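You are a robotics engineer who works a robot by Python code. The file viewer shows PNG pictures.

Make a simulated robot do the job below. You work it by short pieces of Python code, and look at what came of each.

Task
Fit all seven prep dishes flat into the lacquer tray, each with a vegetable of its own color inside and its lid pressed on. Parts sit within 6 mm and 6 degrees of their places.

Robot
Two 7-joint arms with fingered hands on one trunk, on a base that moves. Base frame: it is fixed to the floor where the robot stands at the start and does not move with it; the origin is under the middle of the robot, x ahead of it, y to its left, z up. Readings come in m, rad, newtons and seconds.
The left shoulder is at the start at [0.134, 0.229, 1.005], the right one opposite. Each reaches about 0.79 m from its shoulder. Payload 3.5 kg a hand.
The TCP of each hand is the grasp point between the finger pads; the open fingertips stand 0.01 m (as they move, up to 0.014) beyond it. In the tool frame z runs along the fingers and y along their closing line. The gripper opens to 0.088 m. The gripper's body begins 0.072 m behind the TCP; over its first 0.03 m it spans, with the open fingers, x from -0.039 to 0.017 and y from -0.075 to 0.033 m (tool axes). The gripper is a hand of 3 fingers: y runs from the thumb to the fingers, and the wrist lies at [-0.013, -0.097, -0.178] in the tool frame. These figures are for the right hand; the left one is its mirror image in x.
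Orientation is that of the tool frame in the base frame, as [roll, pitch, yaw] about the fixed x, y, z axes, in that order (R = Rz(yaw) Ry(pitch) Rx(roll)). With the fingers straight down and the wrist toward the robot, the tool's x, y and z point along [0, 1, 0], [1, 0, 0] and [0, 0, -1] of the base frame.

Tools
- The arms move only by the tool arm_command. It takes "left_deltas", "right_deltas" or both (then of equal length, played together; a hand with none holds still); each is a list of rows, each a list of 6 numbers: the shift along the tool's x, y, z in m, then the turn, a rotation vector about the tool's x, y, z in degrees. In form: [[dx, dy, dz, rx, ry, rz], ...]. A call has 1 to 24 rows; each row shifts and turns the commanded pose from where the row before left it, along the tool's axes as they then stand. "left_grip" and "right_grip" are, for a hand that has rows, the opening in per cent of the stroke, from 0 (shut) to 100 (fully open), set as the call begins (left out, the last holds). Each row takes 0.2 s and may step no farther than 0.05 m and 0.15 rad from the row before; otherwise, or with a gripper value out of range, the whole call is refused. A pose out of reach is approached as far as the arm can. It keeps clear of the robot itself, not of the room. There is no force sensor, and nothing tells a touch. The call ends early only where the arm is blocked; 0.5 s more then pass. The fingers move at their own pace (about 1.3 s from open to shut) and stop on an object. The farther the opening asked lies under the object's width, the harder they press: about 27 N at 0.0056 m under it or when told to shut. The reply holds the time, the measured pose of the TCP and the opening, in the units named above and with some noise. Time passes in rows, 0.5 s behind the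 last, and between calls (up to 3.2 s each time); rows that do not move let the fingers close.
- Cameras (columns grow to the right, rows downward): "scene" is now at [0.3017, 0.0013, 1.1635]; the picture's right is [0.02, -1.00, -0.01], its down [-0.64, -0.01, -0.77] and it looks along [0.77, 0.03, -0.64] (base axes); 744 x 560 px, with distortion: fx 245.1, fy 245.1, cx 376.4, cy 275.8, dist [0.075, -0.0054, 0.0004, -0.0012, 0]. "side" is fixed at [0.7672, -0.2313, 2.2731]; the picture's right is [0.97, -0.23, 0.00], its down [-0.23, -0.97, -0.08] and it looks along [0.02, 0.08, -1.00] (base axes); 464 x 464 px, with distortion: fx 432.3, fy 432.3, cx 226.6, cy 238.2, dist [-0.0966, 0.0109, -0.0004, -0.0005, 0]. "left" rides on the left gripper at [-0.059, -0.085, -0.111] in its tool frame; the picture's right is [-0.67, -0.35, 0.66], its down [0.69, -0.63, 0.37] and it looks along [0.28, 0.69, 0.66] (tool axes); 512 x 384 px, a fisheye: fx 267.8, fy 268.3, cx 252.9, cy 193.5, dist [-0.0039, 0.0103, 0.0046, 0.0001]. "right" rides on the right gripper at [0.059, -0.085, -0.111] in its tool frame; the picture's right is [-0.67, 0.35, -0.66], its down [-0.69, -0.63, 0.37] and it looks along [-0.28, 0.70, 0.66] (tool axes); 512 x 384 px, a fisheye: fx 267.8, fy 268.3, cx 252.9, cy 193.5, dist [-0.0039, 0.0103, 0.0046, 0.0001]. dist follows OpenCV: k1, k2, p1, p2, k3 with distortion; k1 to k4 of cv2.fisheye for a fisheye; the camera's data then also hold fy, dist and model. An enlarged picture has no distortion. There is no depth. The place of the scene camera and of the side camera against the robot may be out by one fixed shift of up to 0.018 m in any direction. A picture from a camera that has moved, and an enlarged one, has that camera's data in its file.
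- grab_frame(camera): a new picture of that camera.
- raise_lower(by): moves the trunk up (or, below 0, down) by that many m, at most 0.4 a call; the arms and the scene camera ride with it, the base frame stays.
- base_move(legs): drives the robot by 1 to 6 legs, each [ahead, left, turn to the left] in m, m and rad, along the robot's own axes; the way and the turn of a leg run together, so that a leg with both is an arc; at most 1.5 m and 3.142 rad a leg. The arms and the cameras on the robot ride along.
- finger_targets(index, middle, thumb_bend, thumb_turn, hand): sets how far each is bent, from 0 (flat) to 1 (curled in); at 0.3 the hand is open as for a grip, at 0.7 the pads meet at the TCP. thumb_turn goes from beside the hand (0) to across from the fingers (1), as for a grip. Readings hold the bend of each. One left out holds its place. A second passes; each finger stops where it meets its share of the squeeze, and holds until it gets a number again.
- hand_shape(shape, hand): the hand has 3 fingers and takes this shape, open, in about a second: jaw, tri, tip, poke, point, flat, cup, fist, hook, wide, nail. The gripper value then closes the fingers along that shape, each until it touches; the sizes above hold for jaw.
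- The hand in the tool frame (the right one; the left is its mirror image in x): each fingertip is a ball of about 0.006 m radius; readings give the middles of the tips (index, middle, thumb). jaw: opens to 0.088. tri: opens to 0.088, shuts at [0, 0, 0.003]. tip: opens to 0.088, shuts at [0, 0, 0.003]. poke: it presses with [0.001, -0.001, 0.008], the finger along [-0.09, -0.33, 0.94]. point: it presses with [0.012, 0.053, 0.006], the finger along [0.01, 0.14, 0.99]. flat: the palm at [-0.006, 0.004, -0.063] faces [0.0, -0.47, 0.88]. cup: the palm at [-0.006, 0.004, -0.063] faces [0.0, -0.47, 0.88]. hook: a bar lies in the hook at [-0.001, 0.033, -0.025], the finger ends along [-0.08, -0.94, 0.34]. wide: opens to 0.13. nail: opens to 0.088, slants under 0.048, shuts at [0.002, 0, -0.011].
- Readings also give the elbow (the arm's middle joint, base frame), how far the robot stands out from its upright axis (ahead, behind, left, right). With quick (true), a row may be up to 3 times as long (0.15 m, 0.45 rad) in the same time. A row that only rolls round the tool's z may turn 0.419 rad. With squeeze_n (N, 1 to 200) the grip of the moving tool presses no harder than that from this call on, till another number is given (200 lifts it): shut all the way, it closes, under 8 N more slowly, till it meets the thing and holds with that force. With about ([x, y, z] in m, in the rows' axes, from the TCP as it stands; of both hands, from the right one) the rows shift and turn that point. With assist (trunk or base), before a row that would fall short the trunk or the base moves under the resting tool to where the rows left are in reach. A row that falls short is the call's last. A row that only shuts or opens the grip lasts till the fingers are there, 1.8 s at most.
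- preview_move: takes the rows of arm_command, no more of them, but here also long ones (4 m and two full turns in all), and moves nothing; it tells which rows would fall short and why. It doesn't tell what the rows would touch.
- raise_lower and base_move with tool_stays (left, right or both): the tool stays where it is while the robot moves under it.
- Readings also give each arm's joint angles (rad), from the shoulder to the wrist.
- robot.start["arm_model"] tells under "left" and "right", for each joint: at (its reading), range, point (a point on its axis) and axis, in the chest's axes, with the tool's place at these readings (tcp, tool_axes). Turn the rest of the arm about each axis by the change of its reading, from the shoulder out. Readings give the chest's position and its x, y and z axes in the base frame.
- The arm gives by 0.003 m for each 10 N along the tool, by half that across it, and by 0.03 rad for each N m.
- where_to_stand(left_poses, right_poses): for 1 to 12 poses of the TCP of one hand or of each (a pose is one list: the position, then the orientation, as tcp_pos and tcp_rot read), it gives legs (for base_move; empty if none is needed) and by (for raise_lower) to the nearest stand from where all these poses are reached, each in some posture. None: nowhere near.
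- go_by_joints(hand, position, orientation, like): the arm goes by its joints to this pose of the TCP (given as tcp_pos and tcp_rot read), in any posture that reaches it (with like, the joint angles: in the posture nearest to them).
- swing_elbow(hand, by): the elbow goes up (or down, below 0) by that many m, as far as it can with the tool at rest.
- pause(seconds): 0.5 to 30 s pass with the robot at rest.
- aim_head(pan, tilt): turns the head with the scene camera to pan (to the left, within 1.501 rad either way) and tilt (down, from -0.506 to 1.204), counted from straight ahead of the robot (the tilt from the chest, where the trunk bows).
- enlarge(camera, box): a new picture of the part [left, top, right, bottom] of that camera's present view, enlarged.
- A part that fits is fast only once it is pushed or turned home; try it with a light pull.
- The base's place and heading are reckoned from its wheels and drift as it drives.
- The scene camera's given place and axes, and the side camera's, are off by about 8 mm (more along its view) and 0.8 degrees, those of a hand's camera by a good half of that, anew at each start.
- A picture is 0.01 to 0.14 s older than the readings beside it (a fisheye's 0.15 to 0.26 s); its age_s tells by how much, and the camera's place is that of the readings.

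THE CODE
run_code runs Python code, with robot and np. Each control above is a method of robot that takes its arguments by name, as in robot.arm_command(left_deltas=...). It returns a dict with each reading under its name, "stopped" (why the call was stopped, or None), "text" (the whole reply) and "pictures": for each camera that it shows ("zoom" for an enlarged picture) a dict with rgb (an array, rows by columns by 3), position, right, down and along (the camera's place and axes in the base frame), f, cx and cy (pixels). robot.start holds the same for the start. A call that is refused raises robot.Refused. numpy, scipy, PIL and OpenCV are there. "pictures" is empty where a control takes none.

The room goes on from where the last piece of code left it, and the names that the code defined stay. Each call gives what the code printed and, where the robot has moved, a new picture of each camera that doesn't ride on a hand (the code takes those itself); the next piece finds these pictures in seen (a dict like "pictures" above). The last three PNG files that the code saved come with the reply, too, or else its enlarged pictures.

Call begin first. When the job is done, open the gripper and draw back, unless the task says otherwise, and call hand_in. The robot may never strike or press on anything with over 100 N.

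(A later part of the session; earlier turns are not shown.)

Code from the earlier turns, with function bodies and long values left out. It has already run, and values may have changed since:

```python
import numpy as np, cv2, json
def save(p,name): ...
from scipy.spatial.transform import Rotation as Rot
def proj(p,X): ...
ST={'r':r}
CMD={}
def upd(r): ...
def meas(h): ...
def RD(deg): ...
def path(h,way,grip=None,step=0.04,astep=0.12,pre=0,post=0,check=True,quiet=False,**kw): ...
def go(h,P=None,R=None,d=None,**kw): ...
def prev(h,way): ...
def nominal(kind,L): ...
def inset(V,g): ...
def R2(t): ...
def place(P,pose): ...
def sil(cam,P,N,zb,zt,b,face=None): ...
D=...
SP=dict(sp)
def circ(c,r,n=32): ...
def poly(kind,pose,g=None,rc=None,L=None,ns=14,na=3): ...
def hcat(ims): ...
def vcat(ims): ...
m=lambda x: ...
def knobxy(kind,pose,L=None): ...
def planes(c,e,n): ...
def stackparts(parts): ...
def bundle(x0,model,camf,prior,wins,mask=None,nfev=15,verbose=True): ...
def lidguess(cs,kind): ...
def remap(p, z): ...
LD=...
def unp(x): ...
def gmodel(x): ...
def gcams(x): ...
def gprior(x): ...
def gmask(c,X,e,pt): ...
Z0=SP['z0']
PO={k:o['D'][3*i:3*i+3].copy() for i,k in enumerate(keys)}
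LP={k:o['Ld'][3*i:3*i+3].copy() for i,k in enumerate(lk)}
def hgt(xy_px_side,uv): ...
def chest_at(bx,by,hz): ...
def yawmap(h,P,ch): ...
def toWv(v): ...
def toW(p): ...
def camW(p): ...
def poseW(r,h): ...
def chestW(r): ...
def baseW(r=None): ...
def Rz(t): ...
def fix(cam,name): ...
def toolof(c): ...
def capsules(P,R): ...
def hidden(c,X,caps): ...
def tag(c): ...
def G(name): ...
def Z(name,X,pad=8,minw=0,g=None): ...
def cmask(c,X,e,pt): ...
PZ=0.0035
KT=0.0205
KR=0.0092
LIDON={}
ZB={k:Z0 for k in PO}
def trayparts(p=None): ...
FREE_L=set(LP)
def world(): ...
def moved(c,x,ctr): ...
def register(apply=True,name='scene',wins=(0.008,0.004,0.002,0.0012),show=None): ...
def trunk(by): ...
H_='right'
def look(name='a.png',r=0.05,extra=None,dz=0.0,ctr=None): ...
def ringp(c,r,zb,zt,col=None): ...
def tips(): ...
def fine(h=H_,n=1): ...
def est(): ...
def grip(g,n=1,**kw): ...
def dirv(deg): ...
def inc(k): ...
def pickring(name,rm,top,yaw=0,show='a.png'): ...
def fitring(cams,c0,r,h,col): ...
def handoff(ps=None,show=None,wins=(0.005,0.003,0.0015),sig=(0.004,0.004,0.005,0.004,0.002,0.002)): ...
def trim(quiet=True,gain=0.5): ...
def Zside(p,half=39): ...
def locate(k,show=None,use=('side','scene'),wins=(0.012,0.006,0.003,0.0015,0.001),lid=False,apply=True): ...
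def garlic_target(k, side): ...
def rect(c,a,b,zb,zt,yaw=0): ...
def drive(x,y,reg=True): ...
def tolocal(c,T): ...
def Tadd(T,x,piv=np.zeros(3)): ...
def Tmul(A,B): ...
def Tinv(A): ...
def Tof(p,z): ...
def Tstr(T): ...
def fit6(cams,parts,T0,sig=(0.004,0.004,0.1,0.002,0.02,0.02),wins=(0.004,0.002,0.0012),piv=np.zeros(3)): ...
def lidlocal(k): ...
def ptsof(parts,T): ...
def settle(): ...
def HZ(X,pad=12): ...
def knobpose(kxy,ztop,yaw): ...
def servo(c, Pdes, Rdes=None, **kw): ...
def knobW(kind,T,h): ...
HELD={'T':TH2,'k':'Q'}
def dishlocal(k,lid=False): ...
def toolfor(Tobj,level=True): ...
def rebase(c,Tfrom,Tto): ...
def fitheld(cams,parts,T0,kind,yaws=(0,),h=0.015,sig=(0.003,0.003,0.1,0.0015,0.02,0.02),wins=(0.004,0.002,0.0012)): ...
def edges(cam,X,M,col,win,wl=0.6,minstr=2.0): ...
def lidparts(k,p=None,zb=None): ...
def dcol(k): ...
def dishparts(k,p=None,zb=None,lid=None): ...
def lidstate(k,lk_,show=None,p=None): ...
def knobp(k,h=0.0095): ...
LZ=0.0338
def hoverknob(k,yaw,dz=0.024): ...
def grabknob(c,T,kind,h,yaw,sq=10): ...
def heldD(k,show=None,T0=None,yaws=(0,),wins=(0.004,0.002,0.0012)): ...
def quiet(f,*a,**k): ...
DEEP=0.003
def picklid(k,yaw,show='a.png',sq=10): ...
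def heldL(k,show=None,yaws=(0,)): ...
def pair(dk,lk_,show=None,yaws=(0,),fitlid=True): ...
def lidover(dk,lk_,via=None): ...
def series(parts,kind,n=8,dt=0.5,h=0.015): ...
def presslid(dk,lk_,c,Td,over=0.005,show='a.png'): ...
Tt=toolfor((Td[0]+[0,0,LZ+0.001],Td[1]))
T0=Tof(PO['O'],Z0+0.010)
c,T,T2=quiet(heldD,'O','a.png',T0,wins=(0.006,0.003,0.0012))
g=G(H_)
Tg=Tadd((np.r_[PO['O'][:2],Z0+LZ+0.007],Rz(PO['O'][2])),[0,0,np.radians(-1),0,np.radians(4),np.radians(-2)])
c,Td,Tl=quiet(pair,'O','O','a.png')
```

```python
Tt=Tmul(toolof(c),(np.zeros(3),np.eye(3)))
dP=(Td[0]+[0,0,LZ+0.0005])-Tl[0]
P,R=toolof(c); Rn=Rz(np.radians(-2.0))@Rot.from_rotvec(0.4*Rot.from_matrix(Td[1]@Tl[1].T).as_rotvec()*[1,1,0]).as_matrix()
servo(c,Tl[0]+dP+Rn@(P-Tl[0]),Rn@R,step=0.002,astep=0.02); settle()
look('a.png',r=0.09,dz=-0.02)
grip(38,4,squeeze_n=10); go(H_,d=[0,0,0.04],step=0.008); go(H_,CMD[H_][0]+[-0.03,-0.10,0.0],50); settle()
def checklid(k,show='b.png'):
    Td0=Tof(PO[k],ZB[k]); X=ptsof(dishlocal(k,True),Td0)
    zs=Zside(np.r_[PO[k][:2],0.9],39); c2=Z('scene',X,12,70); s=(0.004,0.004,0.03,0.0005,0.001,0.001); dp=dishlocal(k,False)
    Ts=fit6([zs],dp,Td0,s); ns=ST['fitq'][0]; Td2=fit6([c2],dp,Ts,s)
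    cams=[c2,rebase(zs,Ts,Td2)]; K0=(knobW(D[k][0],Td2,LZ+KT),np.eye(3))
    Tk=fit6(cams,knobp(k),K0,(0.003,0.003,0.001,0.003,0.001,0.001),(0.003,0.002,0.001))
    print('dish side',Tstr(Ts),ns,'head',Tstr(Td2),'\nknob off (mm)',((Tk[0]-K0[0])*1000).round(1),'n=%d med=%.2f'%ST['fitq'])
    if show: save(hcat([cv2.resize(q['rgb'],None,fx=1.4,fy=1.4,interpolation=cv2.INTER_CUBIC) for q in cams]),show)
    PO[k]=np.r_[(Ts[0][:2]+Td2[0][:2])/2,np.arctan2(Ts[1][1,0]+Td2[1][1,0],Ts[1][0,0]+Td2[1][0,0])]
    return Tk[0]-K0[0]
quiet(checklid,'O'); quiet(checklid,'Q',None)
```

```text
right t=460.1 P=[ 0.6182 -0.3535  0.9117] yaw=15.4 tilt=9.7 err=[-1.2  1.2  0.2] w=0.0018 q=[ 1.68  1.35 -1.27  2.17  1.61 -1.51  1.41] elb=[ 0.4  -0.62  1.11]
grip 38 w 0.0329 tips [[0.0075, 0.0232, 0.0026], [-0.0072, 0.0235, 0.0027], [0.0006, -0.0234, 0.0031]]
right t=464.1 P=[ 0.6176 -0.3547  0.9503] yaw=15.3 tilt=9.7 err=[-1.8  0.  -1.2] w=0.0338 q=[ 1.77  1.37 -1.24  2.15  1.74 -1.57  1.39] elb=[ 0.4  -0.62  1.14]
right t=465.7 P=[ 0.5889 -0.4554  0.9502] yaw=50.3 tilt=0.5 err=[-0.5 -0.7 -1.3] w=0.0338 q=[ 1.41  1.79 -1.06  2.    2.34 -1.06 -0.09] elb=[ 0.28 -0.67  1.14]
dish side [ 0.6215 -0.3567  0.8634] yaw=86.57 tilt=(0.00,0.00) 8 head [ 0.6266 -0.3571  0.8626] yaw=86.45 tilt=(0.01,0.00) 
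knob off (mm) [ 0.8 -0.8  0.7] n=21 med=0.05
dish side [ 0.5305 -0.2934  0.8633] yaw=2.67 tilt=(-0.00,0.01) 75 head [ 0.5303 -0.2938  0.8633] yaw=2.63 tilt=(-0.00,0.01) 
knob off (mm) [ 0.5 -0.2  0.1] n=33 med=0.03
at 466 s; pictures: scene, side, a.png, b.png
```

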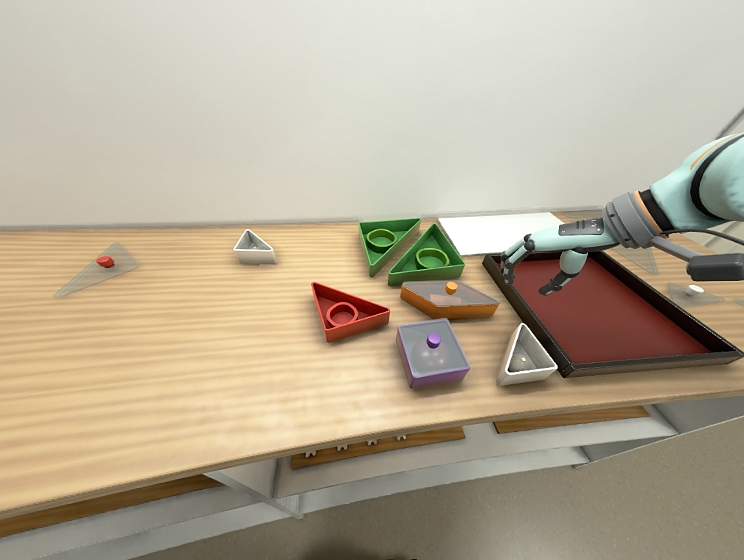

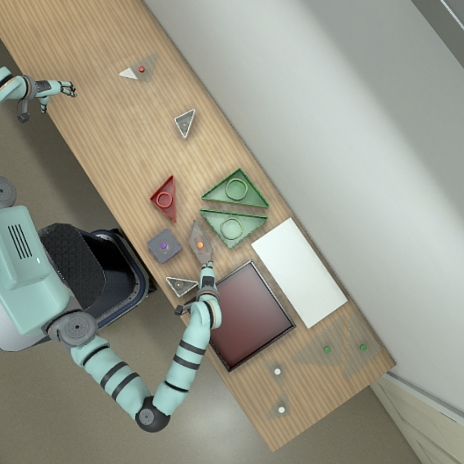

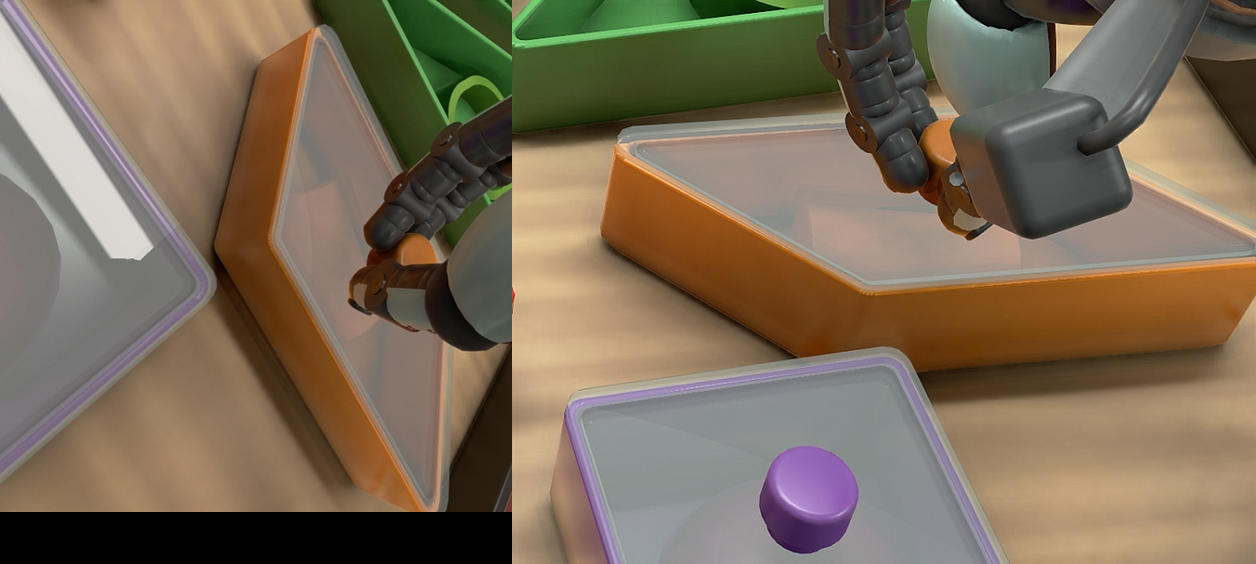

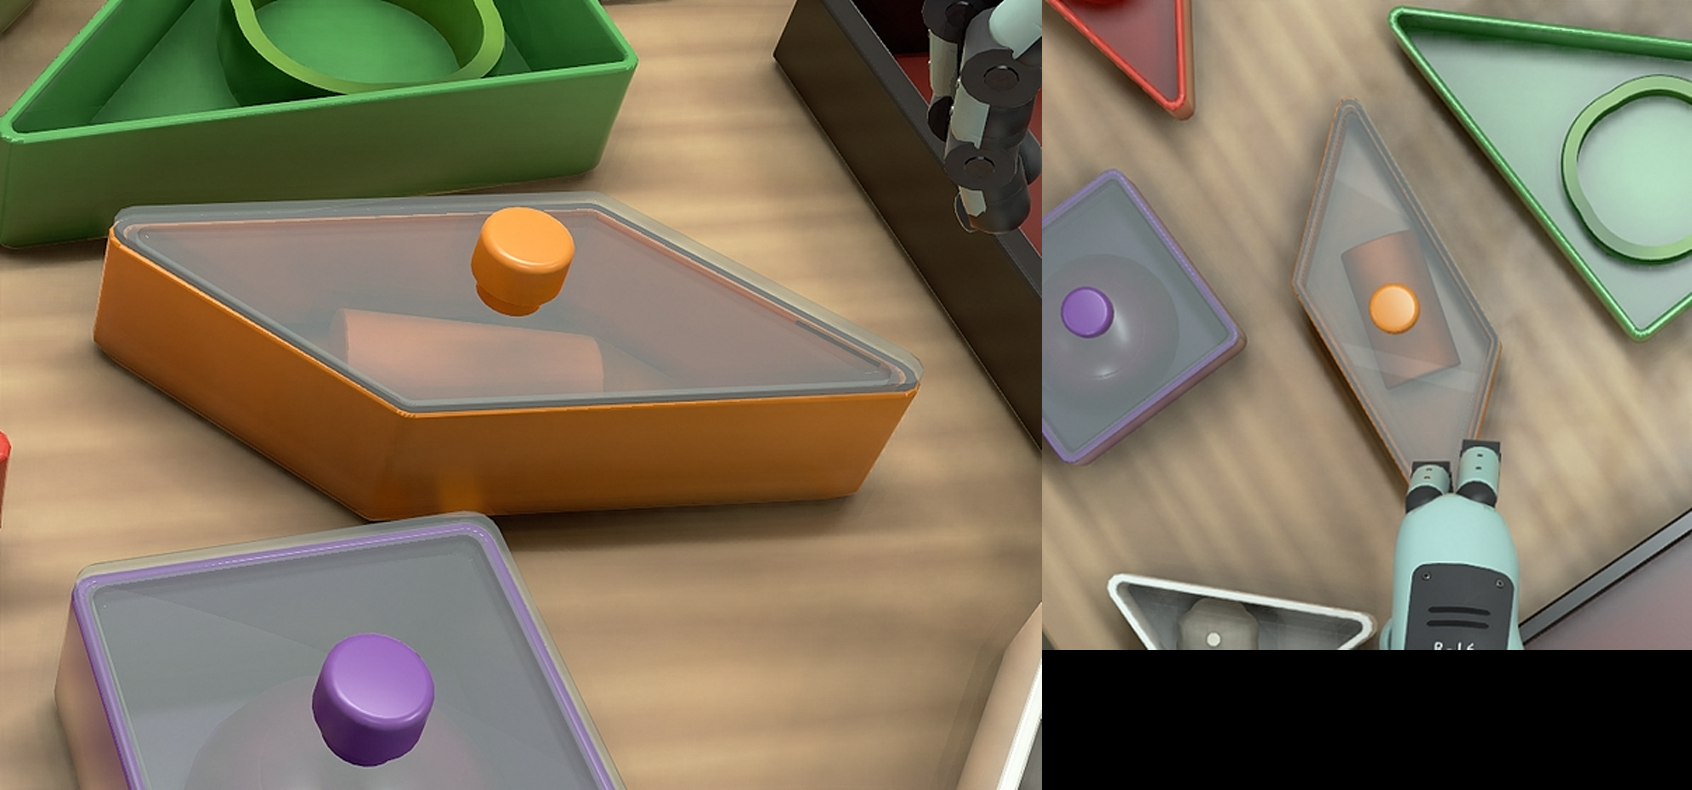

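```python
PO['O']=np.r_[0.6266,-0.3571,np.radians(86.45)]
def poke(k,yaw=20,over=0.009,show='a.png',off=(0,0)):
    kt=np.r_[inc(k)+off,ZB[k]+LZ+KT]; tipo=np.array([0.0,-0.002,0.008])
    P0=kt-RD(yaw)@tipo
    if CMD[H_][0][2]<0.95: go(H_,np.r_[CMD[H_][0][:2],0.955],quiet=True)
    if ST['r']['right_shape']!='poke': upd(robot.hand_shape(shape='poke',hand=H_))
    path(H_,[(np.r_[P0[:2],max(0.955,CMD[H_][0][2])],yaw),(P0+[0,0,0.012],yaw)],quiet=True); trim(); settle()
    T0=Tof(PO[k],ZB[k]); c=HZ(ptsof(dishlocal(k,True),T0))
    T=fit6([c],dishlocal(k,True),T0,sig=(0.002,0.002,0.005,0.001,0.002,0.002))
    kt=knobW(D[k][0],T,LZ+KT)+np.r_[off,0]; servo(c,kt-RD(yaw)@tipo+[0,0,0.002],step=0.005,quiet=True)
    t0=ST['r']['right_fingertips'][0]; z0=meas(H_)[0][2]
    go(H_,d=[0,0,-0.002-over],step=0.0015,post=3,check=False)
    print('tip before/under load',t0,ST['r']['right_fingertips'][0],'sank %.1f of %.1f mm'%((z0-meas(H_)[0][2])*1000,(0.002+over)*1000))
    if show: look(show,r=0.08,dz=-0.025)
    go(H_,d=[0,0,over+0.006],step=0.003,quiet=True); go(H_,d=[0,0,0.03],step=0.015,quiet=True)
quiet(poke,'O')
go(H_,CMD[H_][0]+[-0.04,-0.12,0.0],50); settle()
quiet(checklid,'O')
```

```text
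right t=474.1 P=[ 0.6292 -0.3573  0.9258] yaw=20.0 tilt=0.6 err=[-0.4  1.7 11.2] w=0.0001 q=[ 1.58  1.44 -1.18  2.13  1.59 -1.22  1.18] elb=[ 0.37 -0.64  1.11]
tip before/under load [0.0022, -0.0015, 0.002] [0.0019, -0.0027, 0.0014] sank 1.9 of 11.0 mm
right t=477.9 P=[ 0.5902 -0.4794  0.9599] yaw=50.0 tilt=0.3 err=[ 0.6 -0.5  0.3] w=0.0001 q=[ 1.39  1.82 -1.04  1.94  2.42 -1.09 -0.18] elb=[ 0.27 -0.67  1.15]
Traceback (most recent call last):
  File "code57", line 5, in quiet
    with contextlib.redirect_stdout(b): r=f(*a,**k)
                                          ~^^^^^^^^
  File "code68", line 13, in checklid
    Tk=fit6(cams,knobp(k),K0,(0.003,0.003,0.001,0.003,0.001,0.001),(0.003,0.002,0.001))
  File "code46", line 18, in fit6
    x=bundle(np.zeros(6),lambda x:parts,lambda x:[tolocal(c,Tadd(T0,x,piv)) for c in cams],lambda x:x/np.array(sig),wins,cmask,verbose=False)
  File "code20", line 34, in bundle
    VI,PI,MM,FF,WW=map(np.concatenate,(VI,PI,MM,FF,WW))
    ^^^^^^^^^^^^^^
ValueError: need at least one array to concatenate
at 478 s; pictures: scene, side, a.png
```

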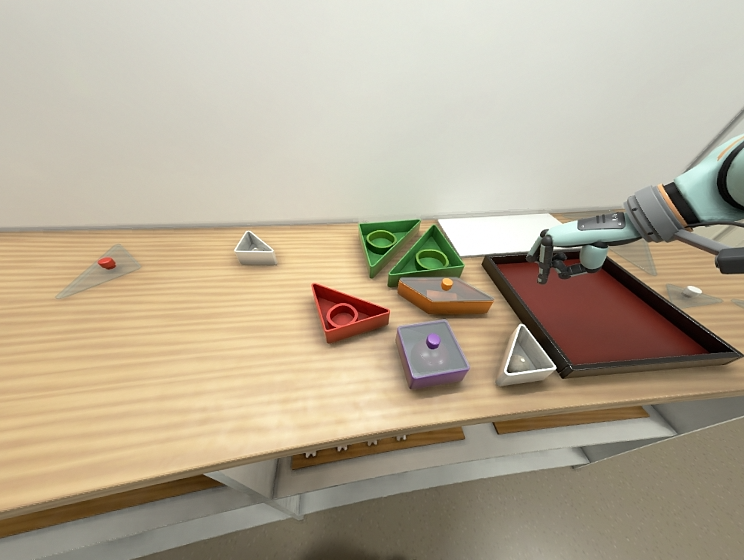

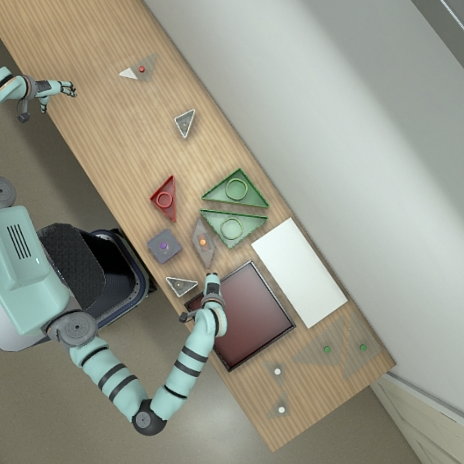

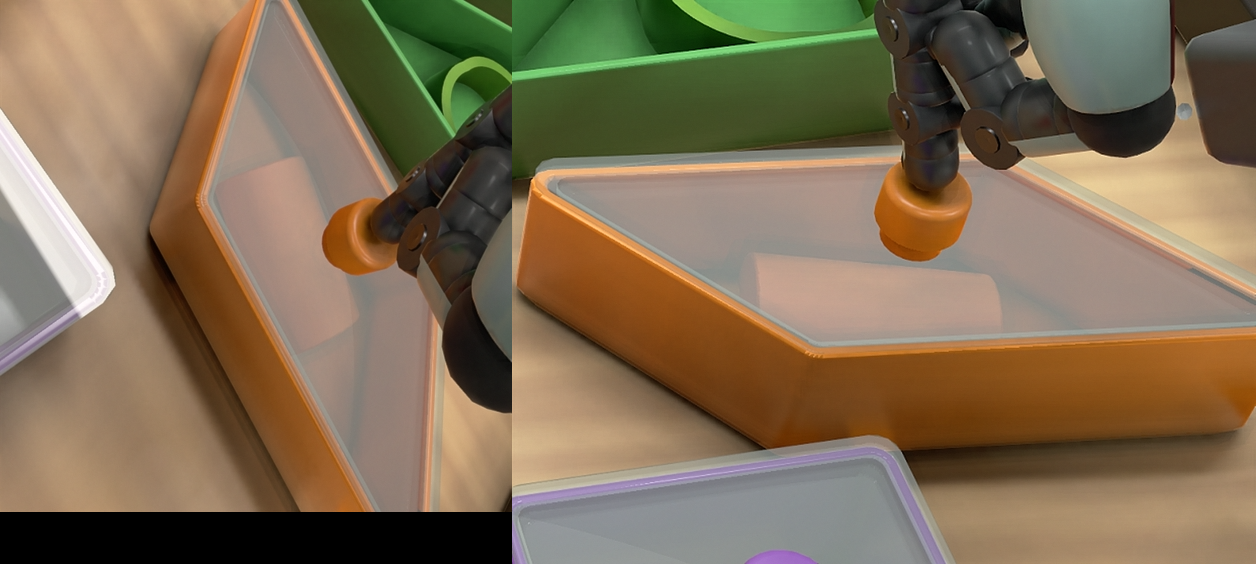

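```python
p0=PO['O'].copy(); PO['O'][:2]+=[0.007,0.002]
quiet(locate,'O','a.png',use=('scene',)); print(PO['O']-p0)
quiet(checklid,'O')
```

```text
locate O [ 0.6379 -0.3542] 84.31 deg moved [4.3 0.9] -2.14 n=92 med=0.27
[ 0.0113  0.0029 -0.0373]
dish side [ 0.6359 -0.3573  0.8634] yaw=85.29 tilt=(-0.00,-0.00) 37 head [ 0.6384 -0.3547  0.8626] yaw=84.53 tilt=(0.00,-0.00) 
knob off (mm) [ 1.4 -0.9  0.2] n=24 med=0.05
at 478 s; pictures: a.png, b.png
```

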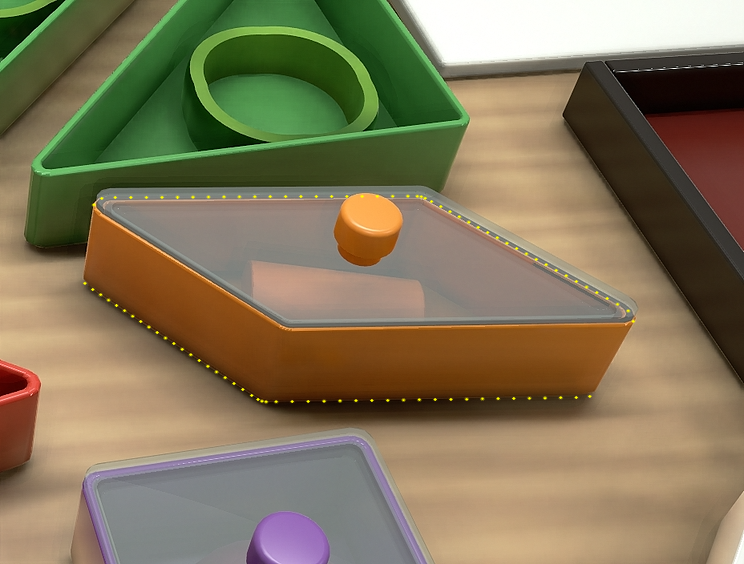

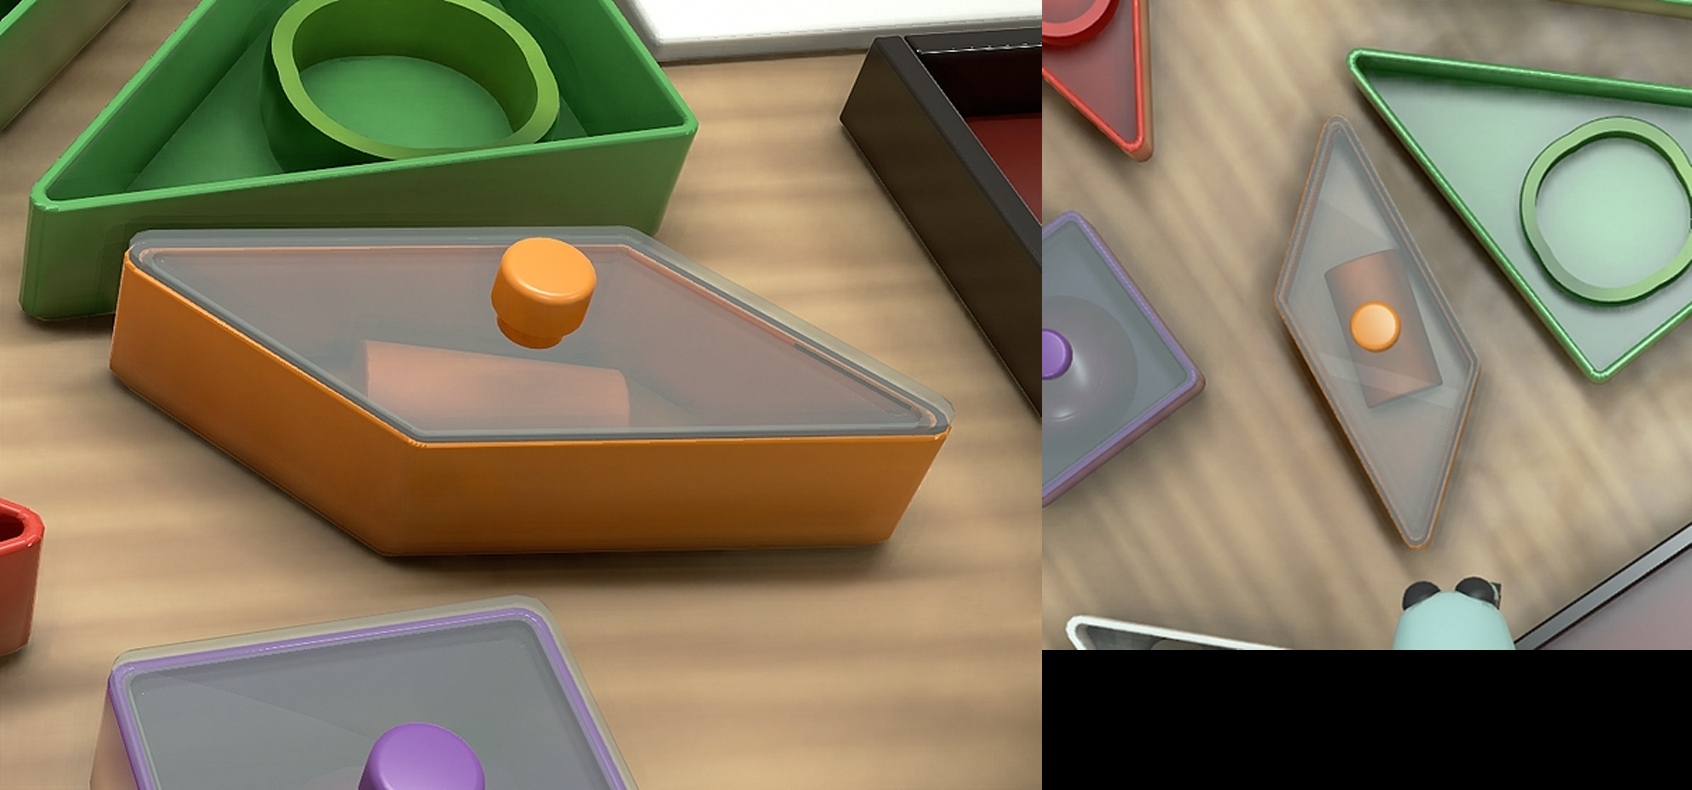

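```python
PO['O']=np.r_[0.6378,-0.3548,np.radians(84.5)]
go(H_,[0.63,-0.40,0.965],20); settle()
def corners(k):
    V,N=inset(nominal(D[k][0],SP['L']),SP['g']+0.004); return np.c_[place(V,PO[k]),np.full(len(V),ZB[k]+SP['H'])]
def closeups(pts,cam='right',w=70):
    g=G(cam); ims=[]
    for p in pts:
        u=proj(g,p)[0]
        if 10<u[0]<g['rgb'].shape[1]-10 and 10<u[1]<g['rgb'].shape[0]-10:
            z=Z(cam,[p],0,w,g); ims.append(cv2.resize(z['rgb'],(480,int(480*z['rgb'].shape[0]/z['rgb'].shape[1]))))
    return hcat(ims)
save(vcat([closeups(corners('O')),closeups(corners('Q'))]),'a.png')
zs=Zside(np.r_[PO['O'][:2],0.9],39)
```

```text
right t=480.0 P=[ 0.6303 -0.3992  0.9658] yaw=19.9 tilt=0.3 err=[0.3 0.8 0.8] w=0.0001 q=[ 1.66  1.58 -1.16  2.09  1.79 -1.23  0.99] elb=[ 0.34 -0.65  1.14]
at 481 s; pictures: scene, side, a.png
```

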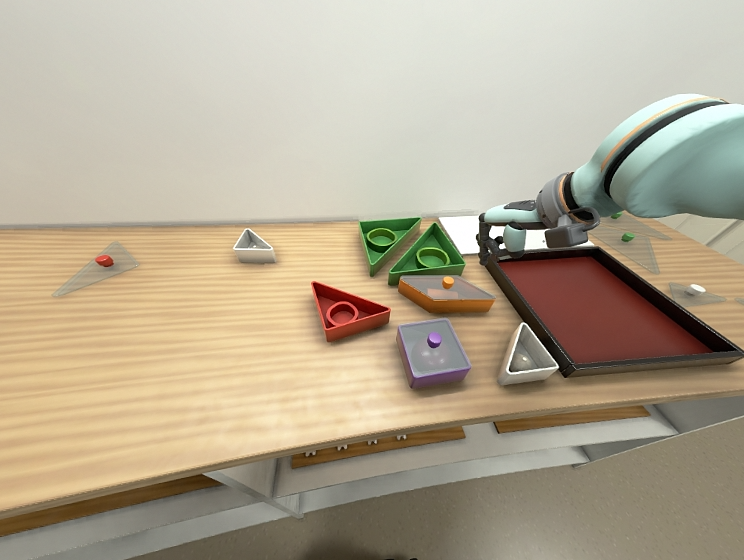

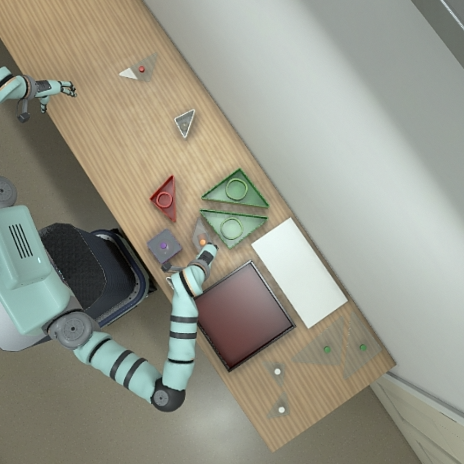

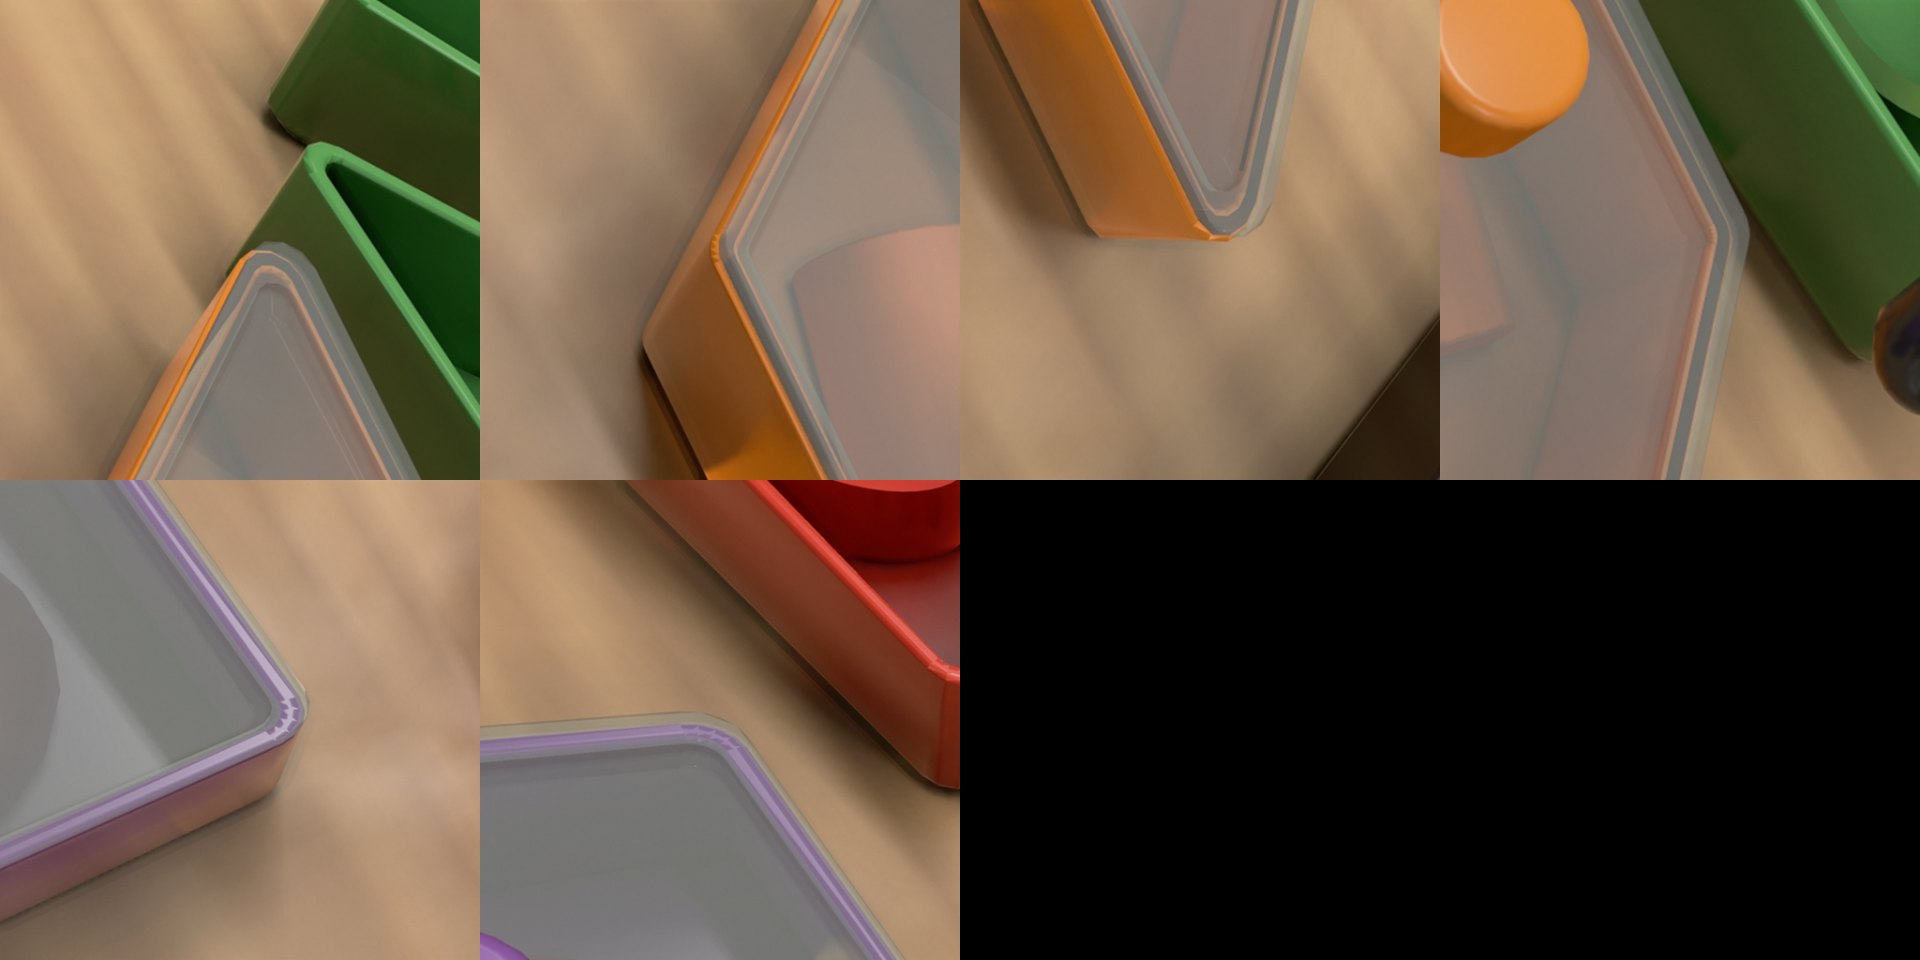

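```python
upd(robot.hand_shape(shape='tri',hand=H_)); LIDON['O']='O'
def grabknob(c,T,kind,h,yaw,sq=12,deep=0.004):
    kt=knobW(kind,T,h); servo(c,knobpose(kt[:2],kt[2]-deep,yaw),step=0.008)
    grip(0,3,squeeze_n=sq); settle()
c,T=hoverknob('O',20); print(Tstr(T))
grabknob(c,T,'P',LZ+KT,20)
quiet(heldD,'O',None,T)
go(H_,d=[0,0,0.008],step=0.001); settle()
look('a.png',r=0.09,dz=-0.02)
```

```text
fit6 d= [ 1.8 -1.3  1.6 -3.3 -0.2  0.1] sd [0.2 0.2 2.3 0.3 1.9 2. ] n=86 med=0.07
[ 0.6396 -0.3561  0.86  ] yaw=84.59 tilt=(-0.01,0.01)
right t=484.8 P=[ 0.6397 -0.3542  0.9118] yaw=20.0 tilt=0.1 err=[-0.2  0.1  2.7] w=0.0369 q=[ 1.58  1.42 -1.2   2.1   1.57 -1.21  1.18] elb=[ 0.38 -0.63  1.11]
grip 0 w 0.014 tips [[0.0087, 0.0141, 0.0043], [-0.0082, 0.0116, 0.0025], [0.0, -0.0166, 0.0031]]
held [ 0.6339 -0.3559  0.8631] yaw=85.67 tilt=(0.81,-0.12) 
head [ 0.6317 -0.3548  0.8655] yaw=86.14 tilt=(0.38,0.16) knob in tool [-0.0015 -0.0056 -0.0009] [[0.0077, 0.0063, 0.0042], [-0.0075, 0.0104, 0.0041], [0.0, -0.0188, 0.0033]]
right t=488.6 P=[ 0.637  -0.3554  0.9172] yaw=20.0 tilt=0.2 err=[-2.9 -1.1  0.1] w=0.0107 q=[ 1.6   1.42 -1.2   2.11  1.59 -1.22  1.18] elb=[ 0.38 -0.64  1.11]
at 489 s; pictures: scene, side, a.png
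```

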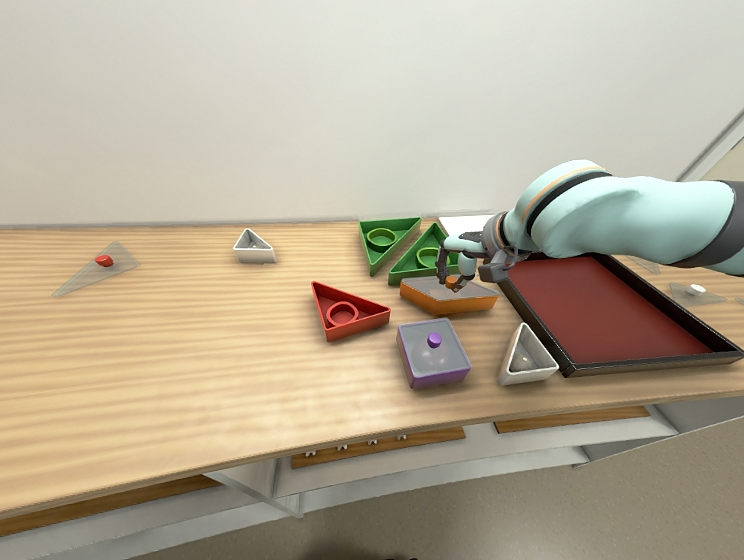

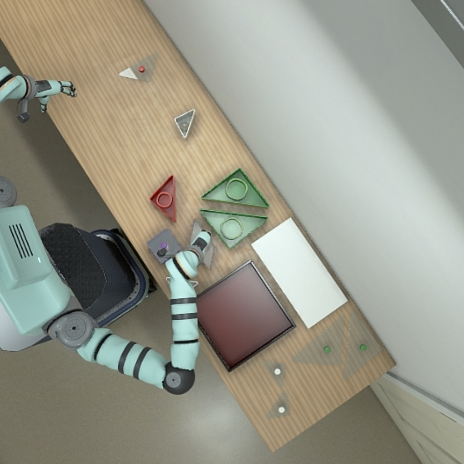

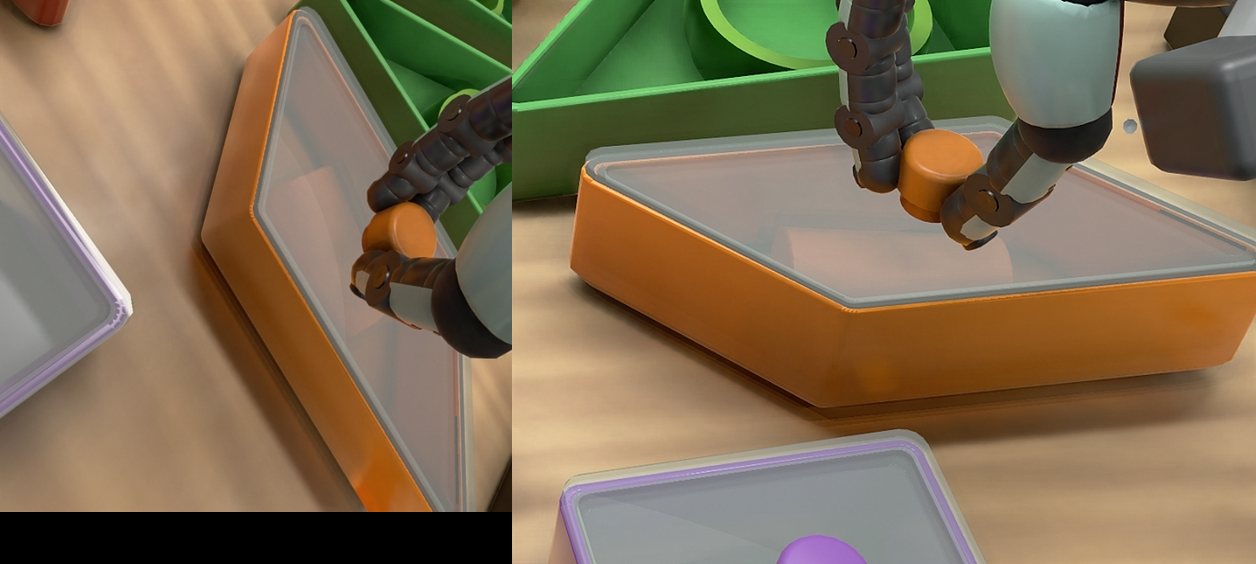

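```python
def dishparts(k,p=None,zb=None,lid=None):
    p=PO[k] if p is None else p; zb=ZB[k] if zb is None else zb; lid=(k in LIDON) if lid is None else lid
    P,N=poly(D[k][0],p,ns=20,na=3)
    if not lid: return [dict(P=P,N=N,zb=zb,zt=zb+SP['H'],col=dcol(k))]
    Pk,Nk=circ(knobxy(D[k][0],p),KR,24)
    ps=[dict(P=P,N=N,zb=zb,zt=zb+SP['H'],col=dcol(k),only='bot'),
        dict(P=P,N=N,zb=zb,zt=zb+LZ+PZ,col='lid',wl=0.3,minstr=1.0,only='top',w=0.7),
        dict(P=Pk,N=Nk,zb=zb+LZ+0.011,zt=zb+LZ+KT,b=0.0015,col=dcol(k),only='top')]
    if D[k][1]!='white': ps.append(dict(P=P,N=N,zb=zb+SP['H']-0.0003,zt=zb+0.05,b=0.0003,col='lid',wl=0.3,minstr=3.0,only='bot',w=0.6))
    return ps
def drawp(c,parts,s=1,im=None,top=True):
    if im is None: im=cv2.resize(c['rgb'],None,fx=s,fy=s,interpolation=cv2.INTER_CUBIC) if s!=1 else c['rgb'].copy()
    for pt in parts:
        X,M,f=sil(c,pt['P'],pt['N'],pt['zb'],pt['zt'],pt.get('b',0.0008),pt.get('face'))
        if pt.get('only')=='top': X=X[~f]
        if pt.get('only')=='bot': X=X[f]
        if len(X)==0: continue
        for u in (proj(c,X)+0.5)*s-0.5:
            if np.abs(u).max()<5000: cv2.circle(im,tuple(np.round(u*16).astype(int)),14,(0,255,255) if pt.get('col')=='lid' else (255,255,0),-1,cv2.LINE_AA,4)
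    return im
go(H_,d=[0,0,0.007],step=0.002); settle()
c,T,T2=quiet(heldD,'O','a.png',yaws=(0,3)); print('lift',(T[0][2]-Z0)*1000,(T2[0][2]-Z0)*1000)
servo(c,toolof(c)[0]+[-0.008,0,Z0-T[0][2]],step=0.003); settle()
grip(40,3); go(H_,d=[0,0,0.05],step=0.01)
PO['O']=np.r_[T[0][:2]+[-0.008,0],np.arctan2(T[1][1,0],T[1][0,0])]
go(H_,[0.60,-0.22,0.975],30,quiet=True)
quiet(locate,'O','b.png',wins=(0.008,0.004,0.002,0.001))
```

```text
right t=490.2 P=[ 0.6379 -0.3544  0.9229] yaw=20.0 tilt=0.2 err=[-1.9 -0.1 -1.2] w=0.0098 q=[ 1.61  1.42 -1.19  2.1   1.62 -1.24  1.18] elb=[ 0.38 -0.63  1.11]
held [ 0.633  -0.3579  0.8765] yaw=89.22 tilt=(-0.51,2.38) 
head [ 0.631  -0.3534  0.878 ] yaw=89.37 tilt=(1.17,2.24) knob in tool [-0.0024 -0.0044 -0.0029] [[0.0064, 0.0057, 0.0033], [-0.0081, 0.0094, 0.0038], [-0.0009, -0.0154, 0.0022]]
lift 13.160618030181759 14.637907755990497
right t=492.5 P=[ 0.6304 -0.3545  0.9114] yaw=20.0 tilt=0.2 err=[-1.5 -0.2  0.5] w=0.0085 q=[ 1.58  1.44 -1.2   2.14  1.57 -1.22  1.2 ] elb=[ 0.38 -0.64  1.11]
grip 40 w 0.0343 tips [[0.0069, 0.023, 0.0029], [-0.0072, 0.0234, 0.0027], [-0.0002, -0.0248, 0.0032]]
right t=496.3 P=[ 0.6309 -0.3546  0.962 ] yaw=20.0 tilt=0.2 err=[-1.  -0.3  1.1] w=0.0343 q=[ 1.69  1.46 -1.16  2.11  1.75 -1.32  1.17] elb=[ 0.37 -0.63  1.13]
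locate O [ 0.6284 -0.3565] 87.68 deg moved [3.4 1.5] -1.54 n=247 med=0.41
at 498 s; pictures: scene, side, a.png, b.png
```

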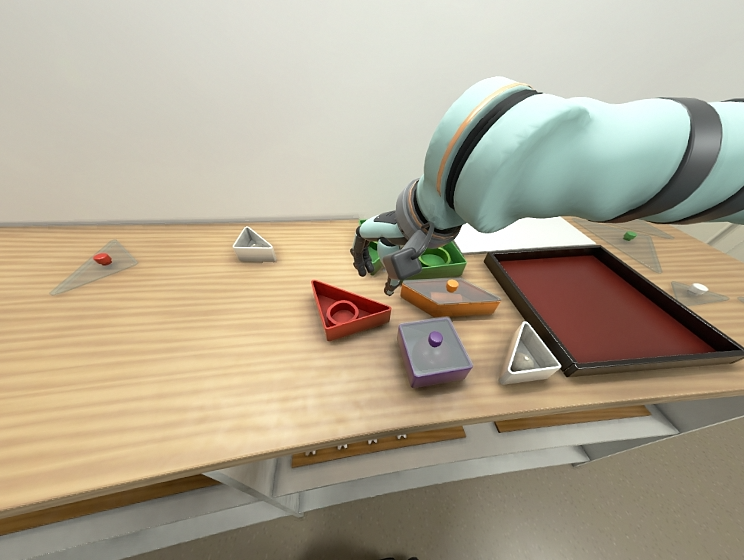

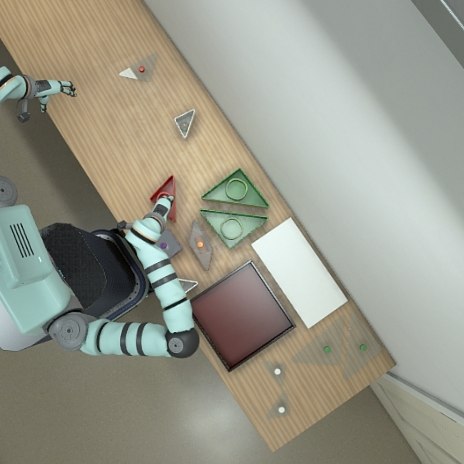

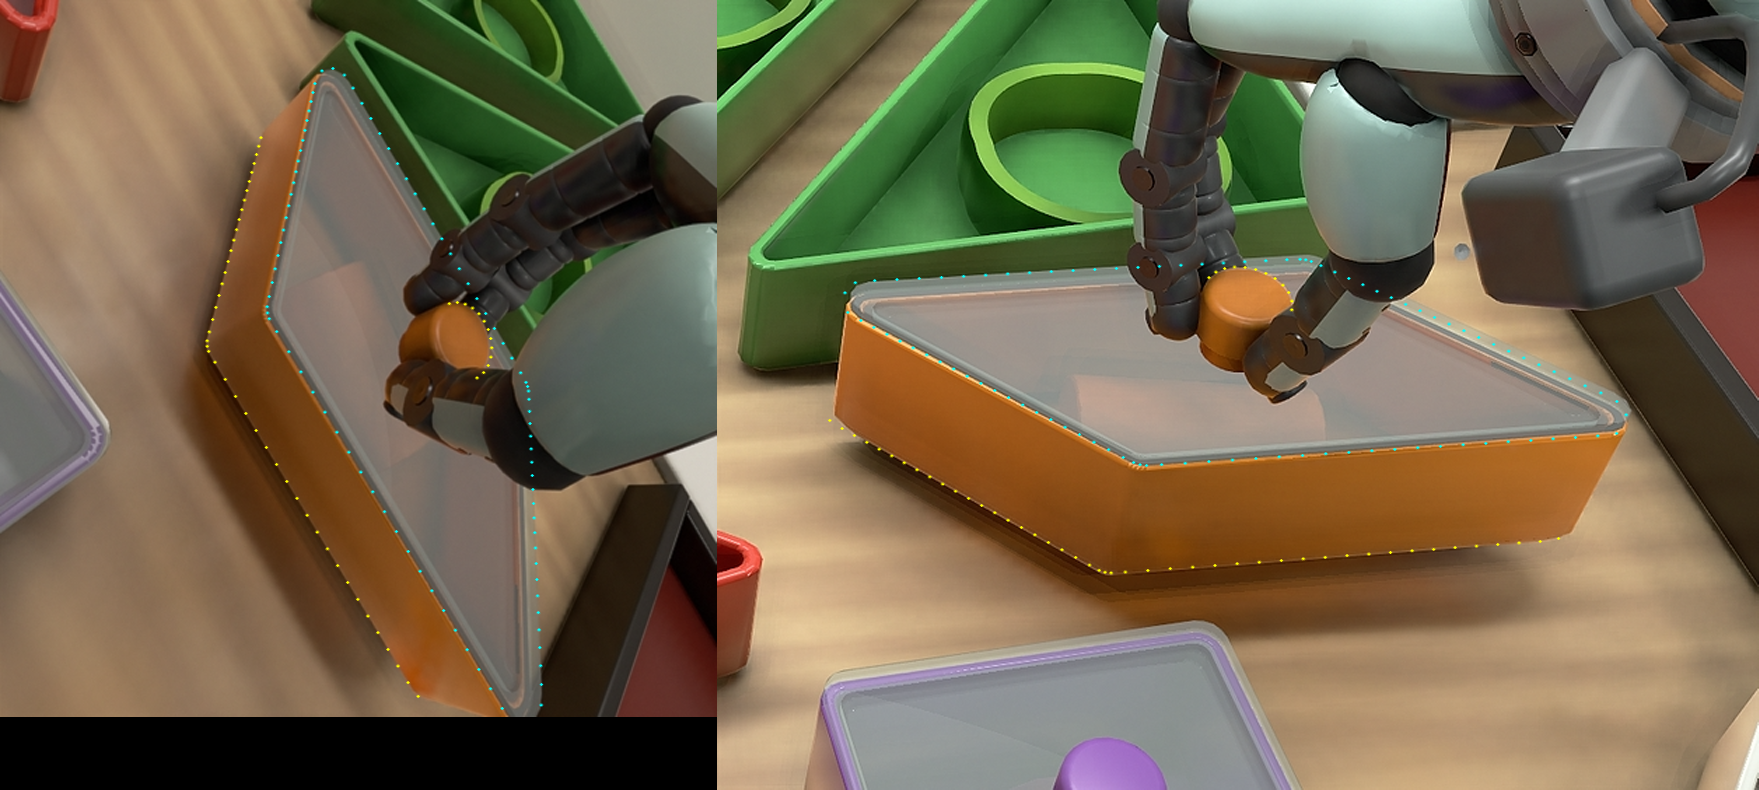

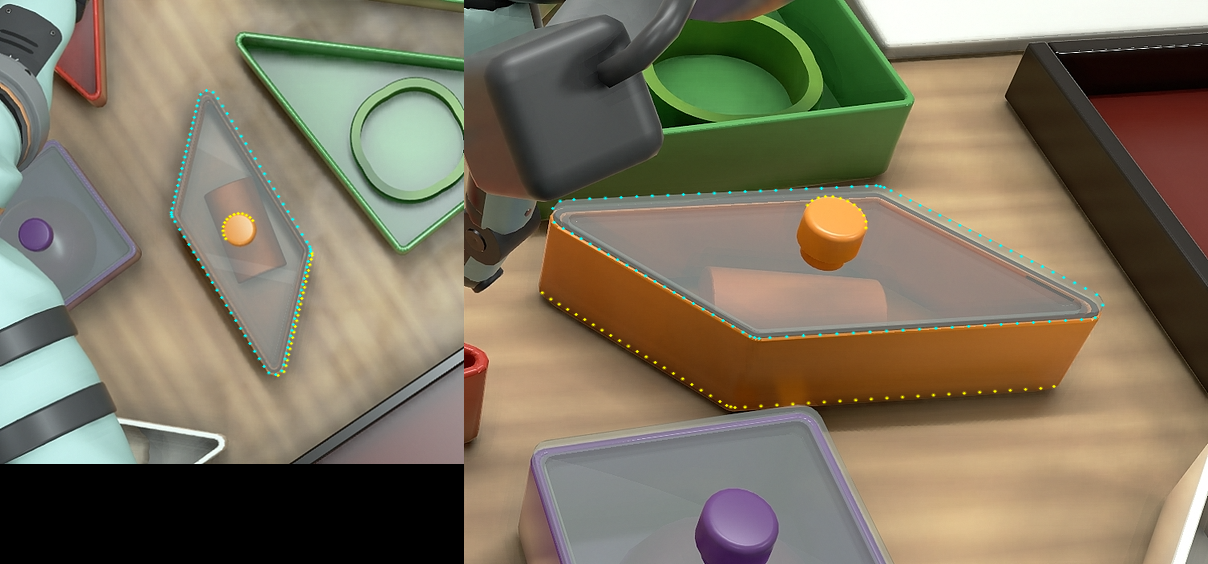

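```python
def freeze():
    r=upd(robot.finger_targets(thumb_turn=1.0,hand=H_)); print('freeze',r['right_shape'],r['right_bend'],r['right_fingertips'])
def picklid(k,yaw,show='a.png',sq=10,lift=0.056):
    kind=LD[k][0]; kq=knobxy(kind,LP[k]); P0=knobpose(kq,Z0+KT,yaw)
    if ST['r']['right_shape']!='tri': upd(robot.hand_shape(shape='tri',hand=H_))
    path(H_,[(np.r_[P0[:2],0.965],yaw),(P0+[0,0,0.022],yaw)],grip=42,quiet=True); trim(); settle()
    T0=Tof(LP[k],Z0); ps=lidlocal(k); c=HZ(ptsof(ps,T0))
    T=fit6([c],ps,T0,sig=(0.004,0.004,0.01,0.0012,0.002,0.002),wins=(0.005,0.003,0.0012)); print('lid seen',Tstr(T),'n=%d med=%.2f'%ST['fitq'])
    assert np.linalg.norm(T[0]-T0[0])<0.007
    kt=knobW(kind,T,KT); servo(c,knobpose(kt[:2],kt[2]-DEEP,yaw),step=0.008)
    grip(0,4,squeeze_n=sq); freeze(); FREE_L.discard(k)
    go(H_,d=[0,0,lift],step=0.008,quiet=True); settle()
    P0=knobpose(kq,Z0+KT-DEEP,yaw); HELD['T']=Tmul(Tinv((P0,RD(yaw))),T0); HELD['k']=k
    return heldL(k,show,yaws=(-3,0,3))
DEEP=0.002
go(H_,[0.62,-0.30,0.975],45,quiet=True)
drive(0.14,0.34)
quiet(locate,'R',lid=True,wins=(0.004,0.002,0.001))
print(prev(H_,[([0.795,0.255,0.965],80),([0.795,0.255,0.88],80)]))
quiet(picklid,'R',80,lift=0.010)
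series(lidlocal('R'),'M',6,1.0)
```

```text
register scene d(mm,mrad)= [-5.6  6.  -0.6  1.3 -1.4  0.6] n=653 med=0.41
base [ 0.1375  0.3428 -0.0073]
locate R [0.7954 0.2617] -92.74 deg moved [-0.1 -0. ] -0.02 n=162 med=0.35
every row is in reach
right fingertips at the last pose, as now bent (base frame): [[0.632, 0.555, 0.876], [0.646, 0.557, 0.876], [0.649, 0.509, 0.876]]
lid seen [0.7949 0.2614 0.8639] yaw=-92.80 tilt=(0.01,-0.00) n=55 med=0.13
right t=507.7 P=[0.7923 0.2534 0.8813] yaw=79.9 tilt=0.5 err=[-0.6  1.1  0.2] w=0.0351 q=[ 1.58  0.73 -0.97  1.05  2.26 -1.48 -0.4 ] elb=[0.54 0.01 1.03]
grip 0 w 0.0087 tips [[0.0074, 0.0099, 0.0024], [-0.0079, 0.0124, 0.0043], [0.0003, -0.0118, 0.0031]]
freeze fingers [0.66, 0.63, 0.67, 1.0] [[0.0074, 0.0099, 0.0024], [-0.0087, 0.0143, 0.0037], [-0.0005, -0.011, 0.0024]]
held [0.7952 0.2611 0.8742] yaw=-95.14 tilt=(-0.01,1.30) n=42 med=0.09 
head [0.7942 0.2621 0.8735] yaw=-94.45 tilt=(0.41,1.93) knob top in tool [-0.0019  0.0003 -0.0041]
512.7 [0.7952 0.261  0.8741] yaw=-95.09 tilt=(0.02,1.44) [0.66, 0.62, 0.67, 1.0] 0.0079 41
513.7 [0.7952 0.261  0.8741] yaw=-95.06 tilt=(0.07,1.46) [0.66, 0.62, 0.67, 1.0] 0.0079 41
514.7 [0.7952 0.2611 0.8741] yaw=-95.04 tilt=(0.11,1.47) [0.66, 0.62, 0.67, 1.0] 0.0079 41
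515.7 [0.7952 0.2611 0.8741] yaw=-95.01 tilt=(0.15,1.49) [0.66, 0.62, 0.67, 1.0] 0.0079 41
516.7 [0.7952 0.2611 0.874 ] yaw=-95.00 tilt=(0.16,1.52) [0.66, 0.62, 0.67, 1.0] 0.0079 42
517.7 [0.7952 0.2611 0.874 ] yaw=-94.97 tilt=(0.19,1.59) [0.66, 0.62, 0.67, 1.0] 0.0079 42
at 518 s; pictures: scene, side, a.png
```

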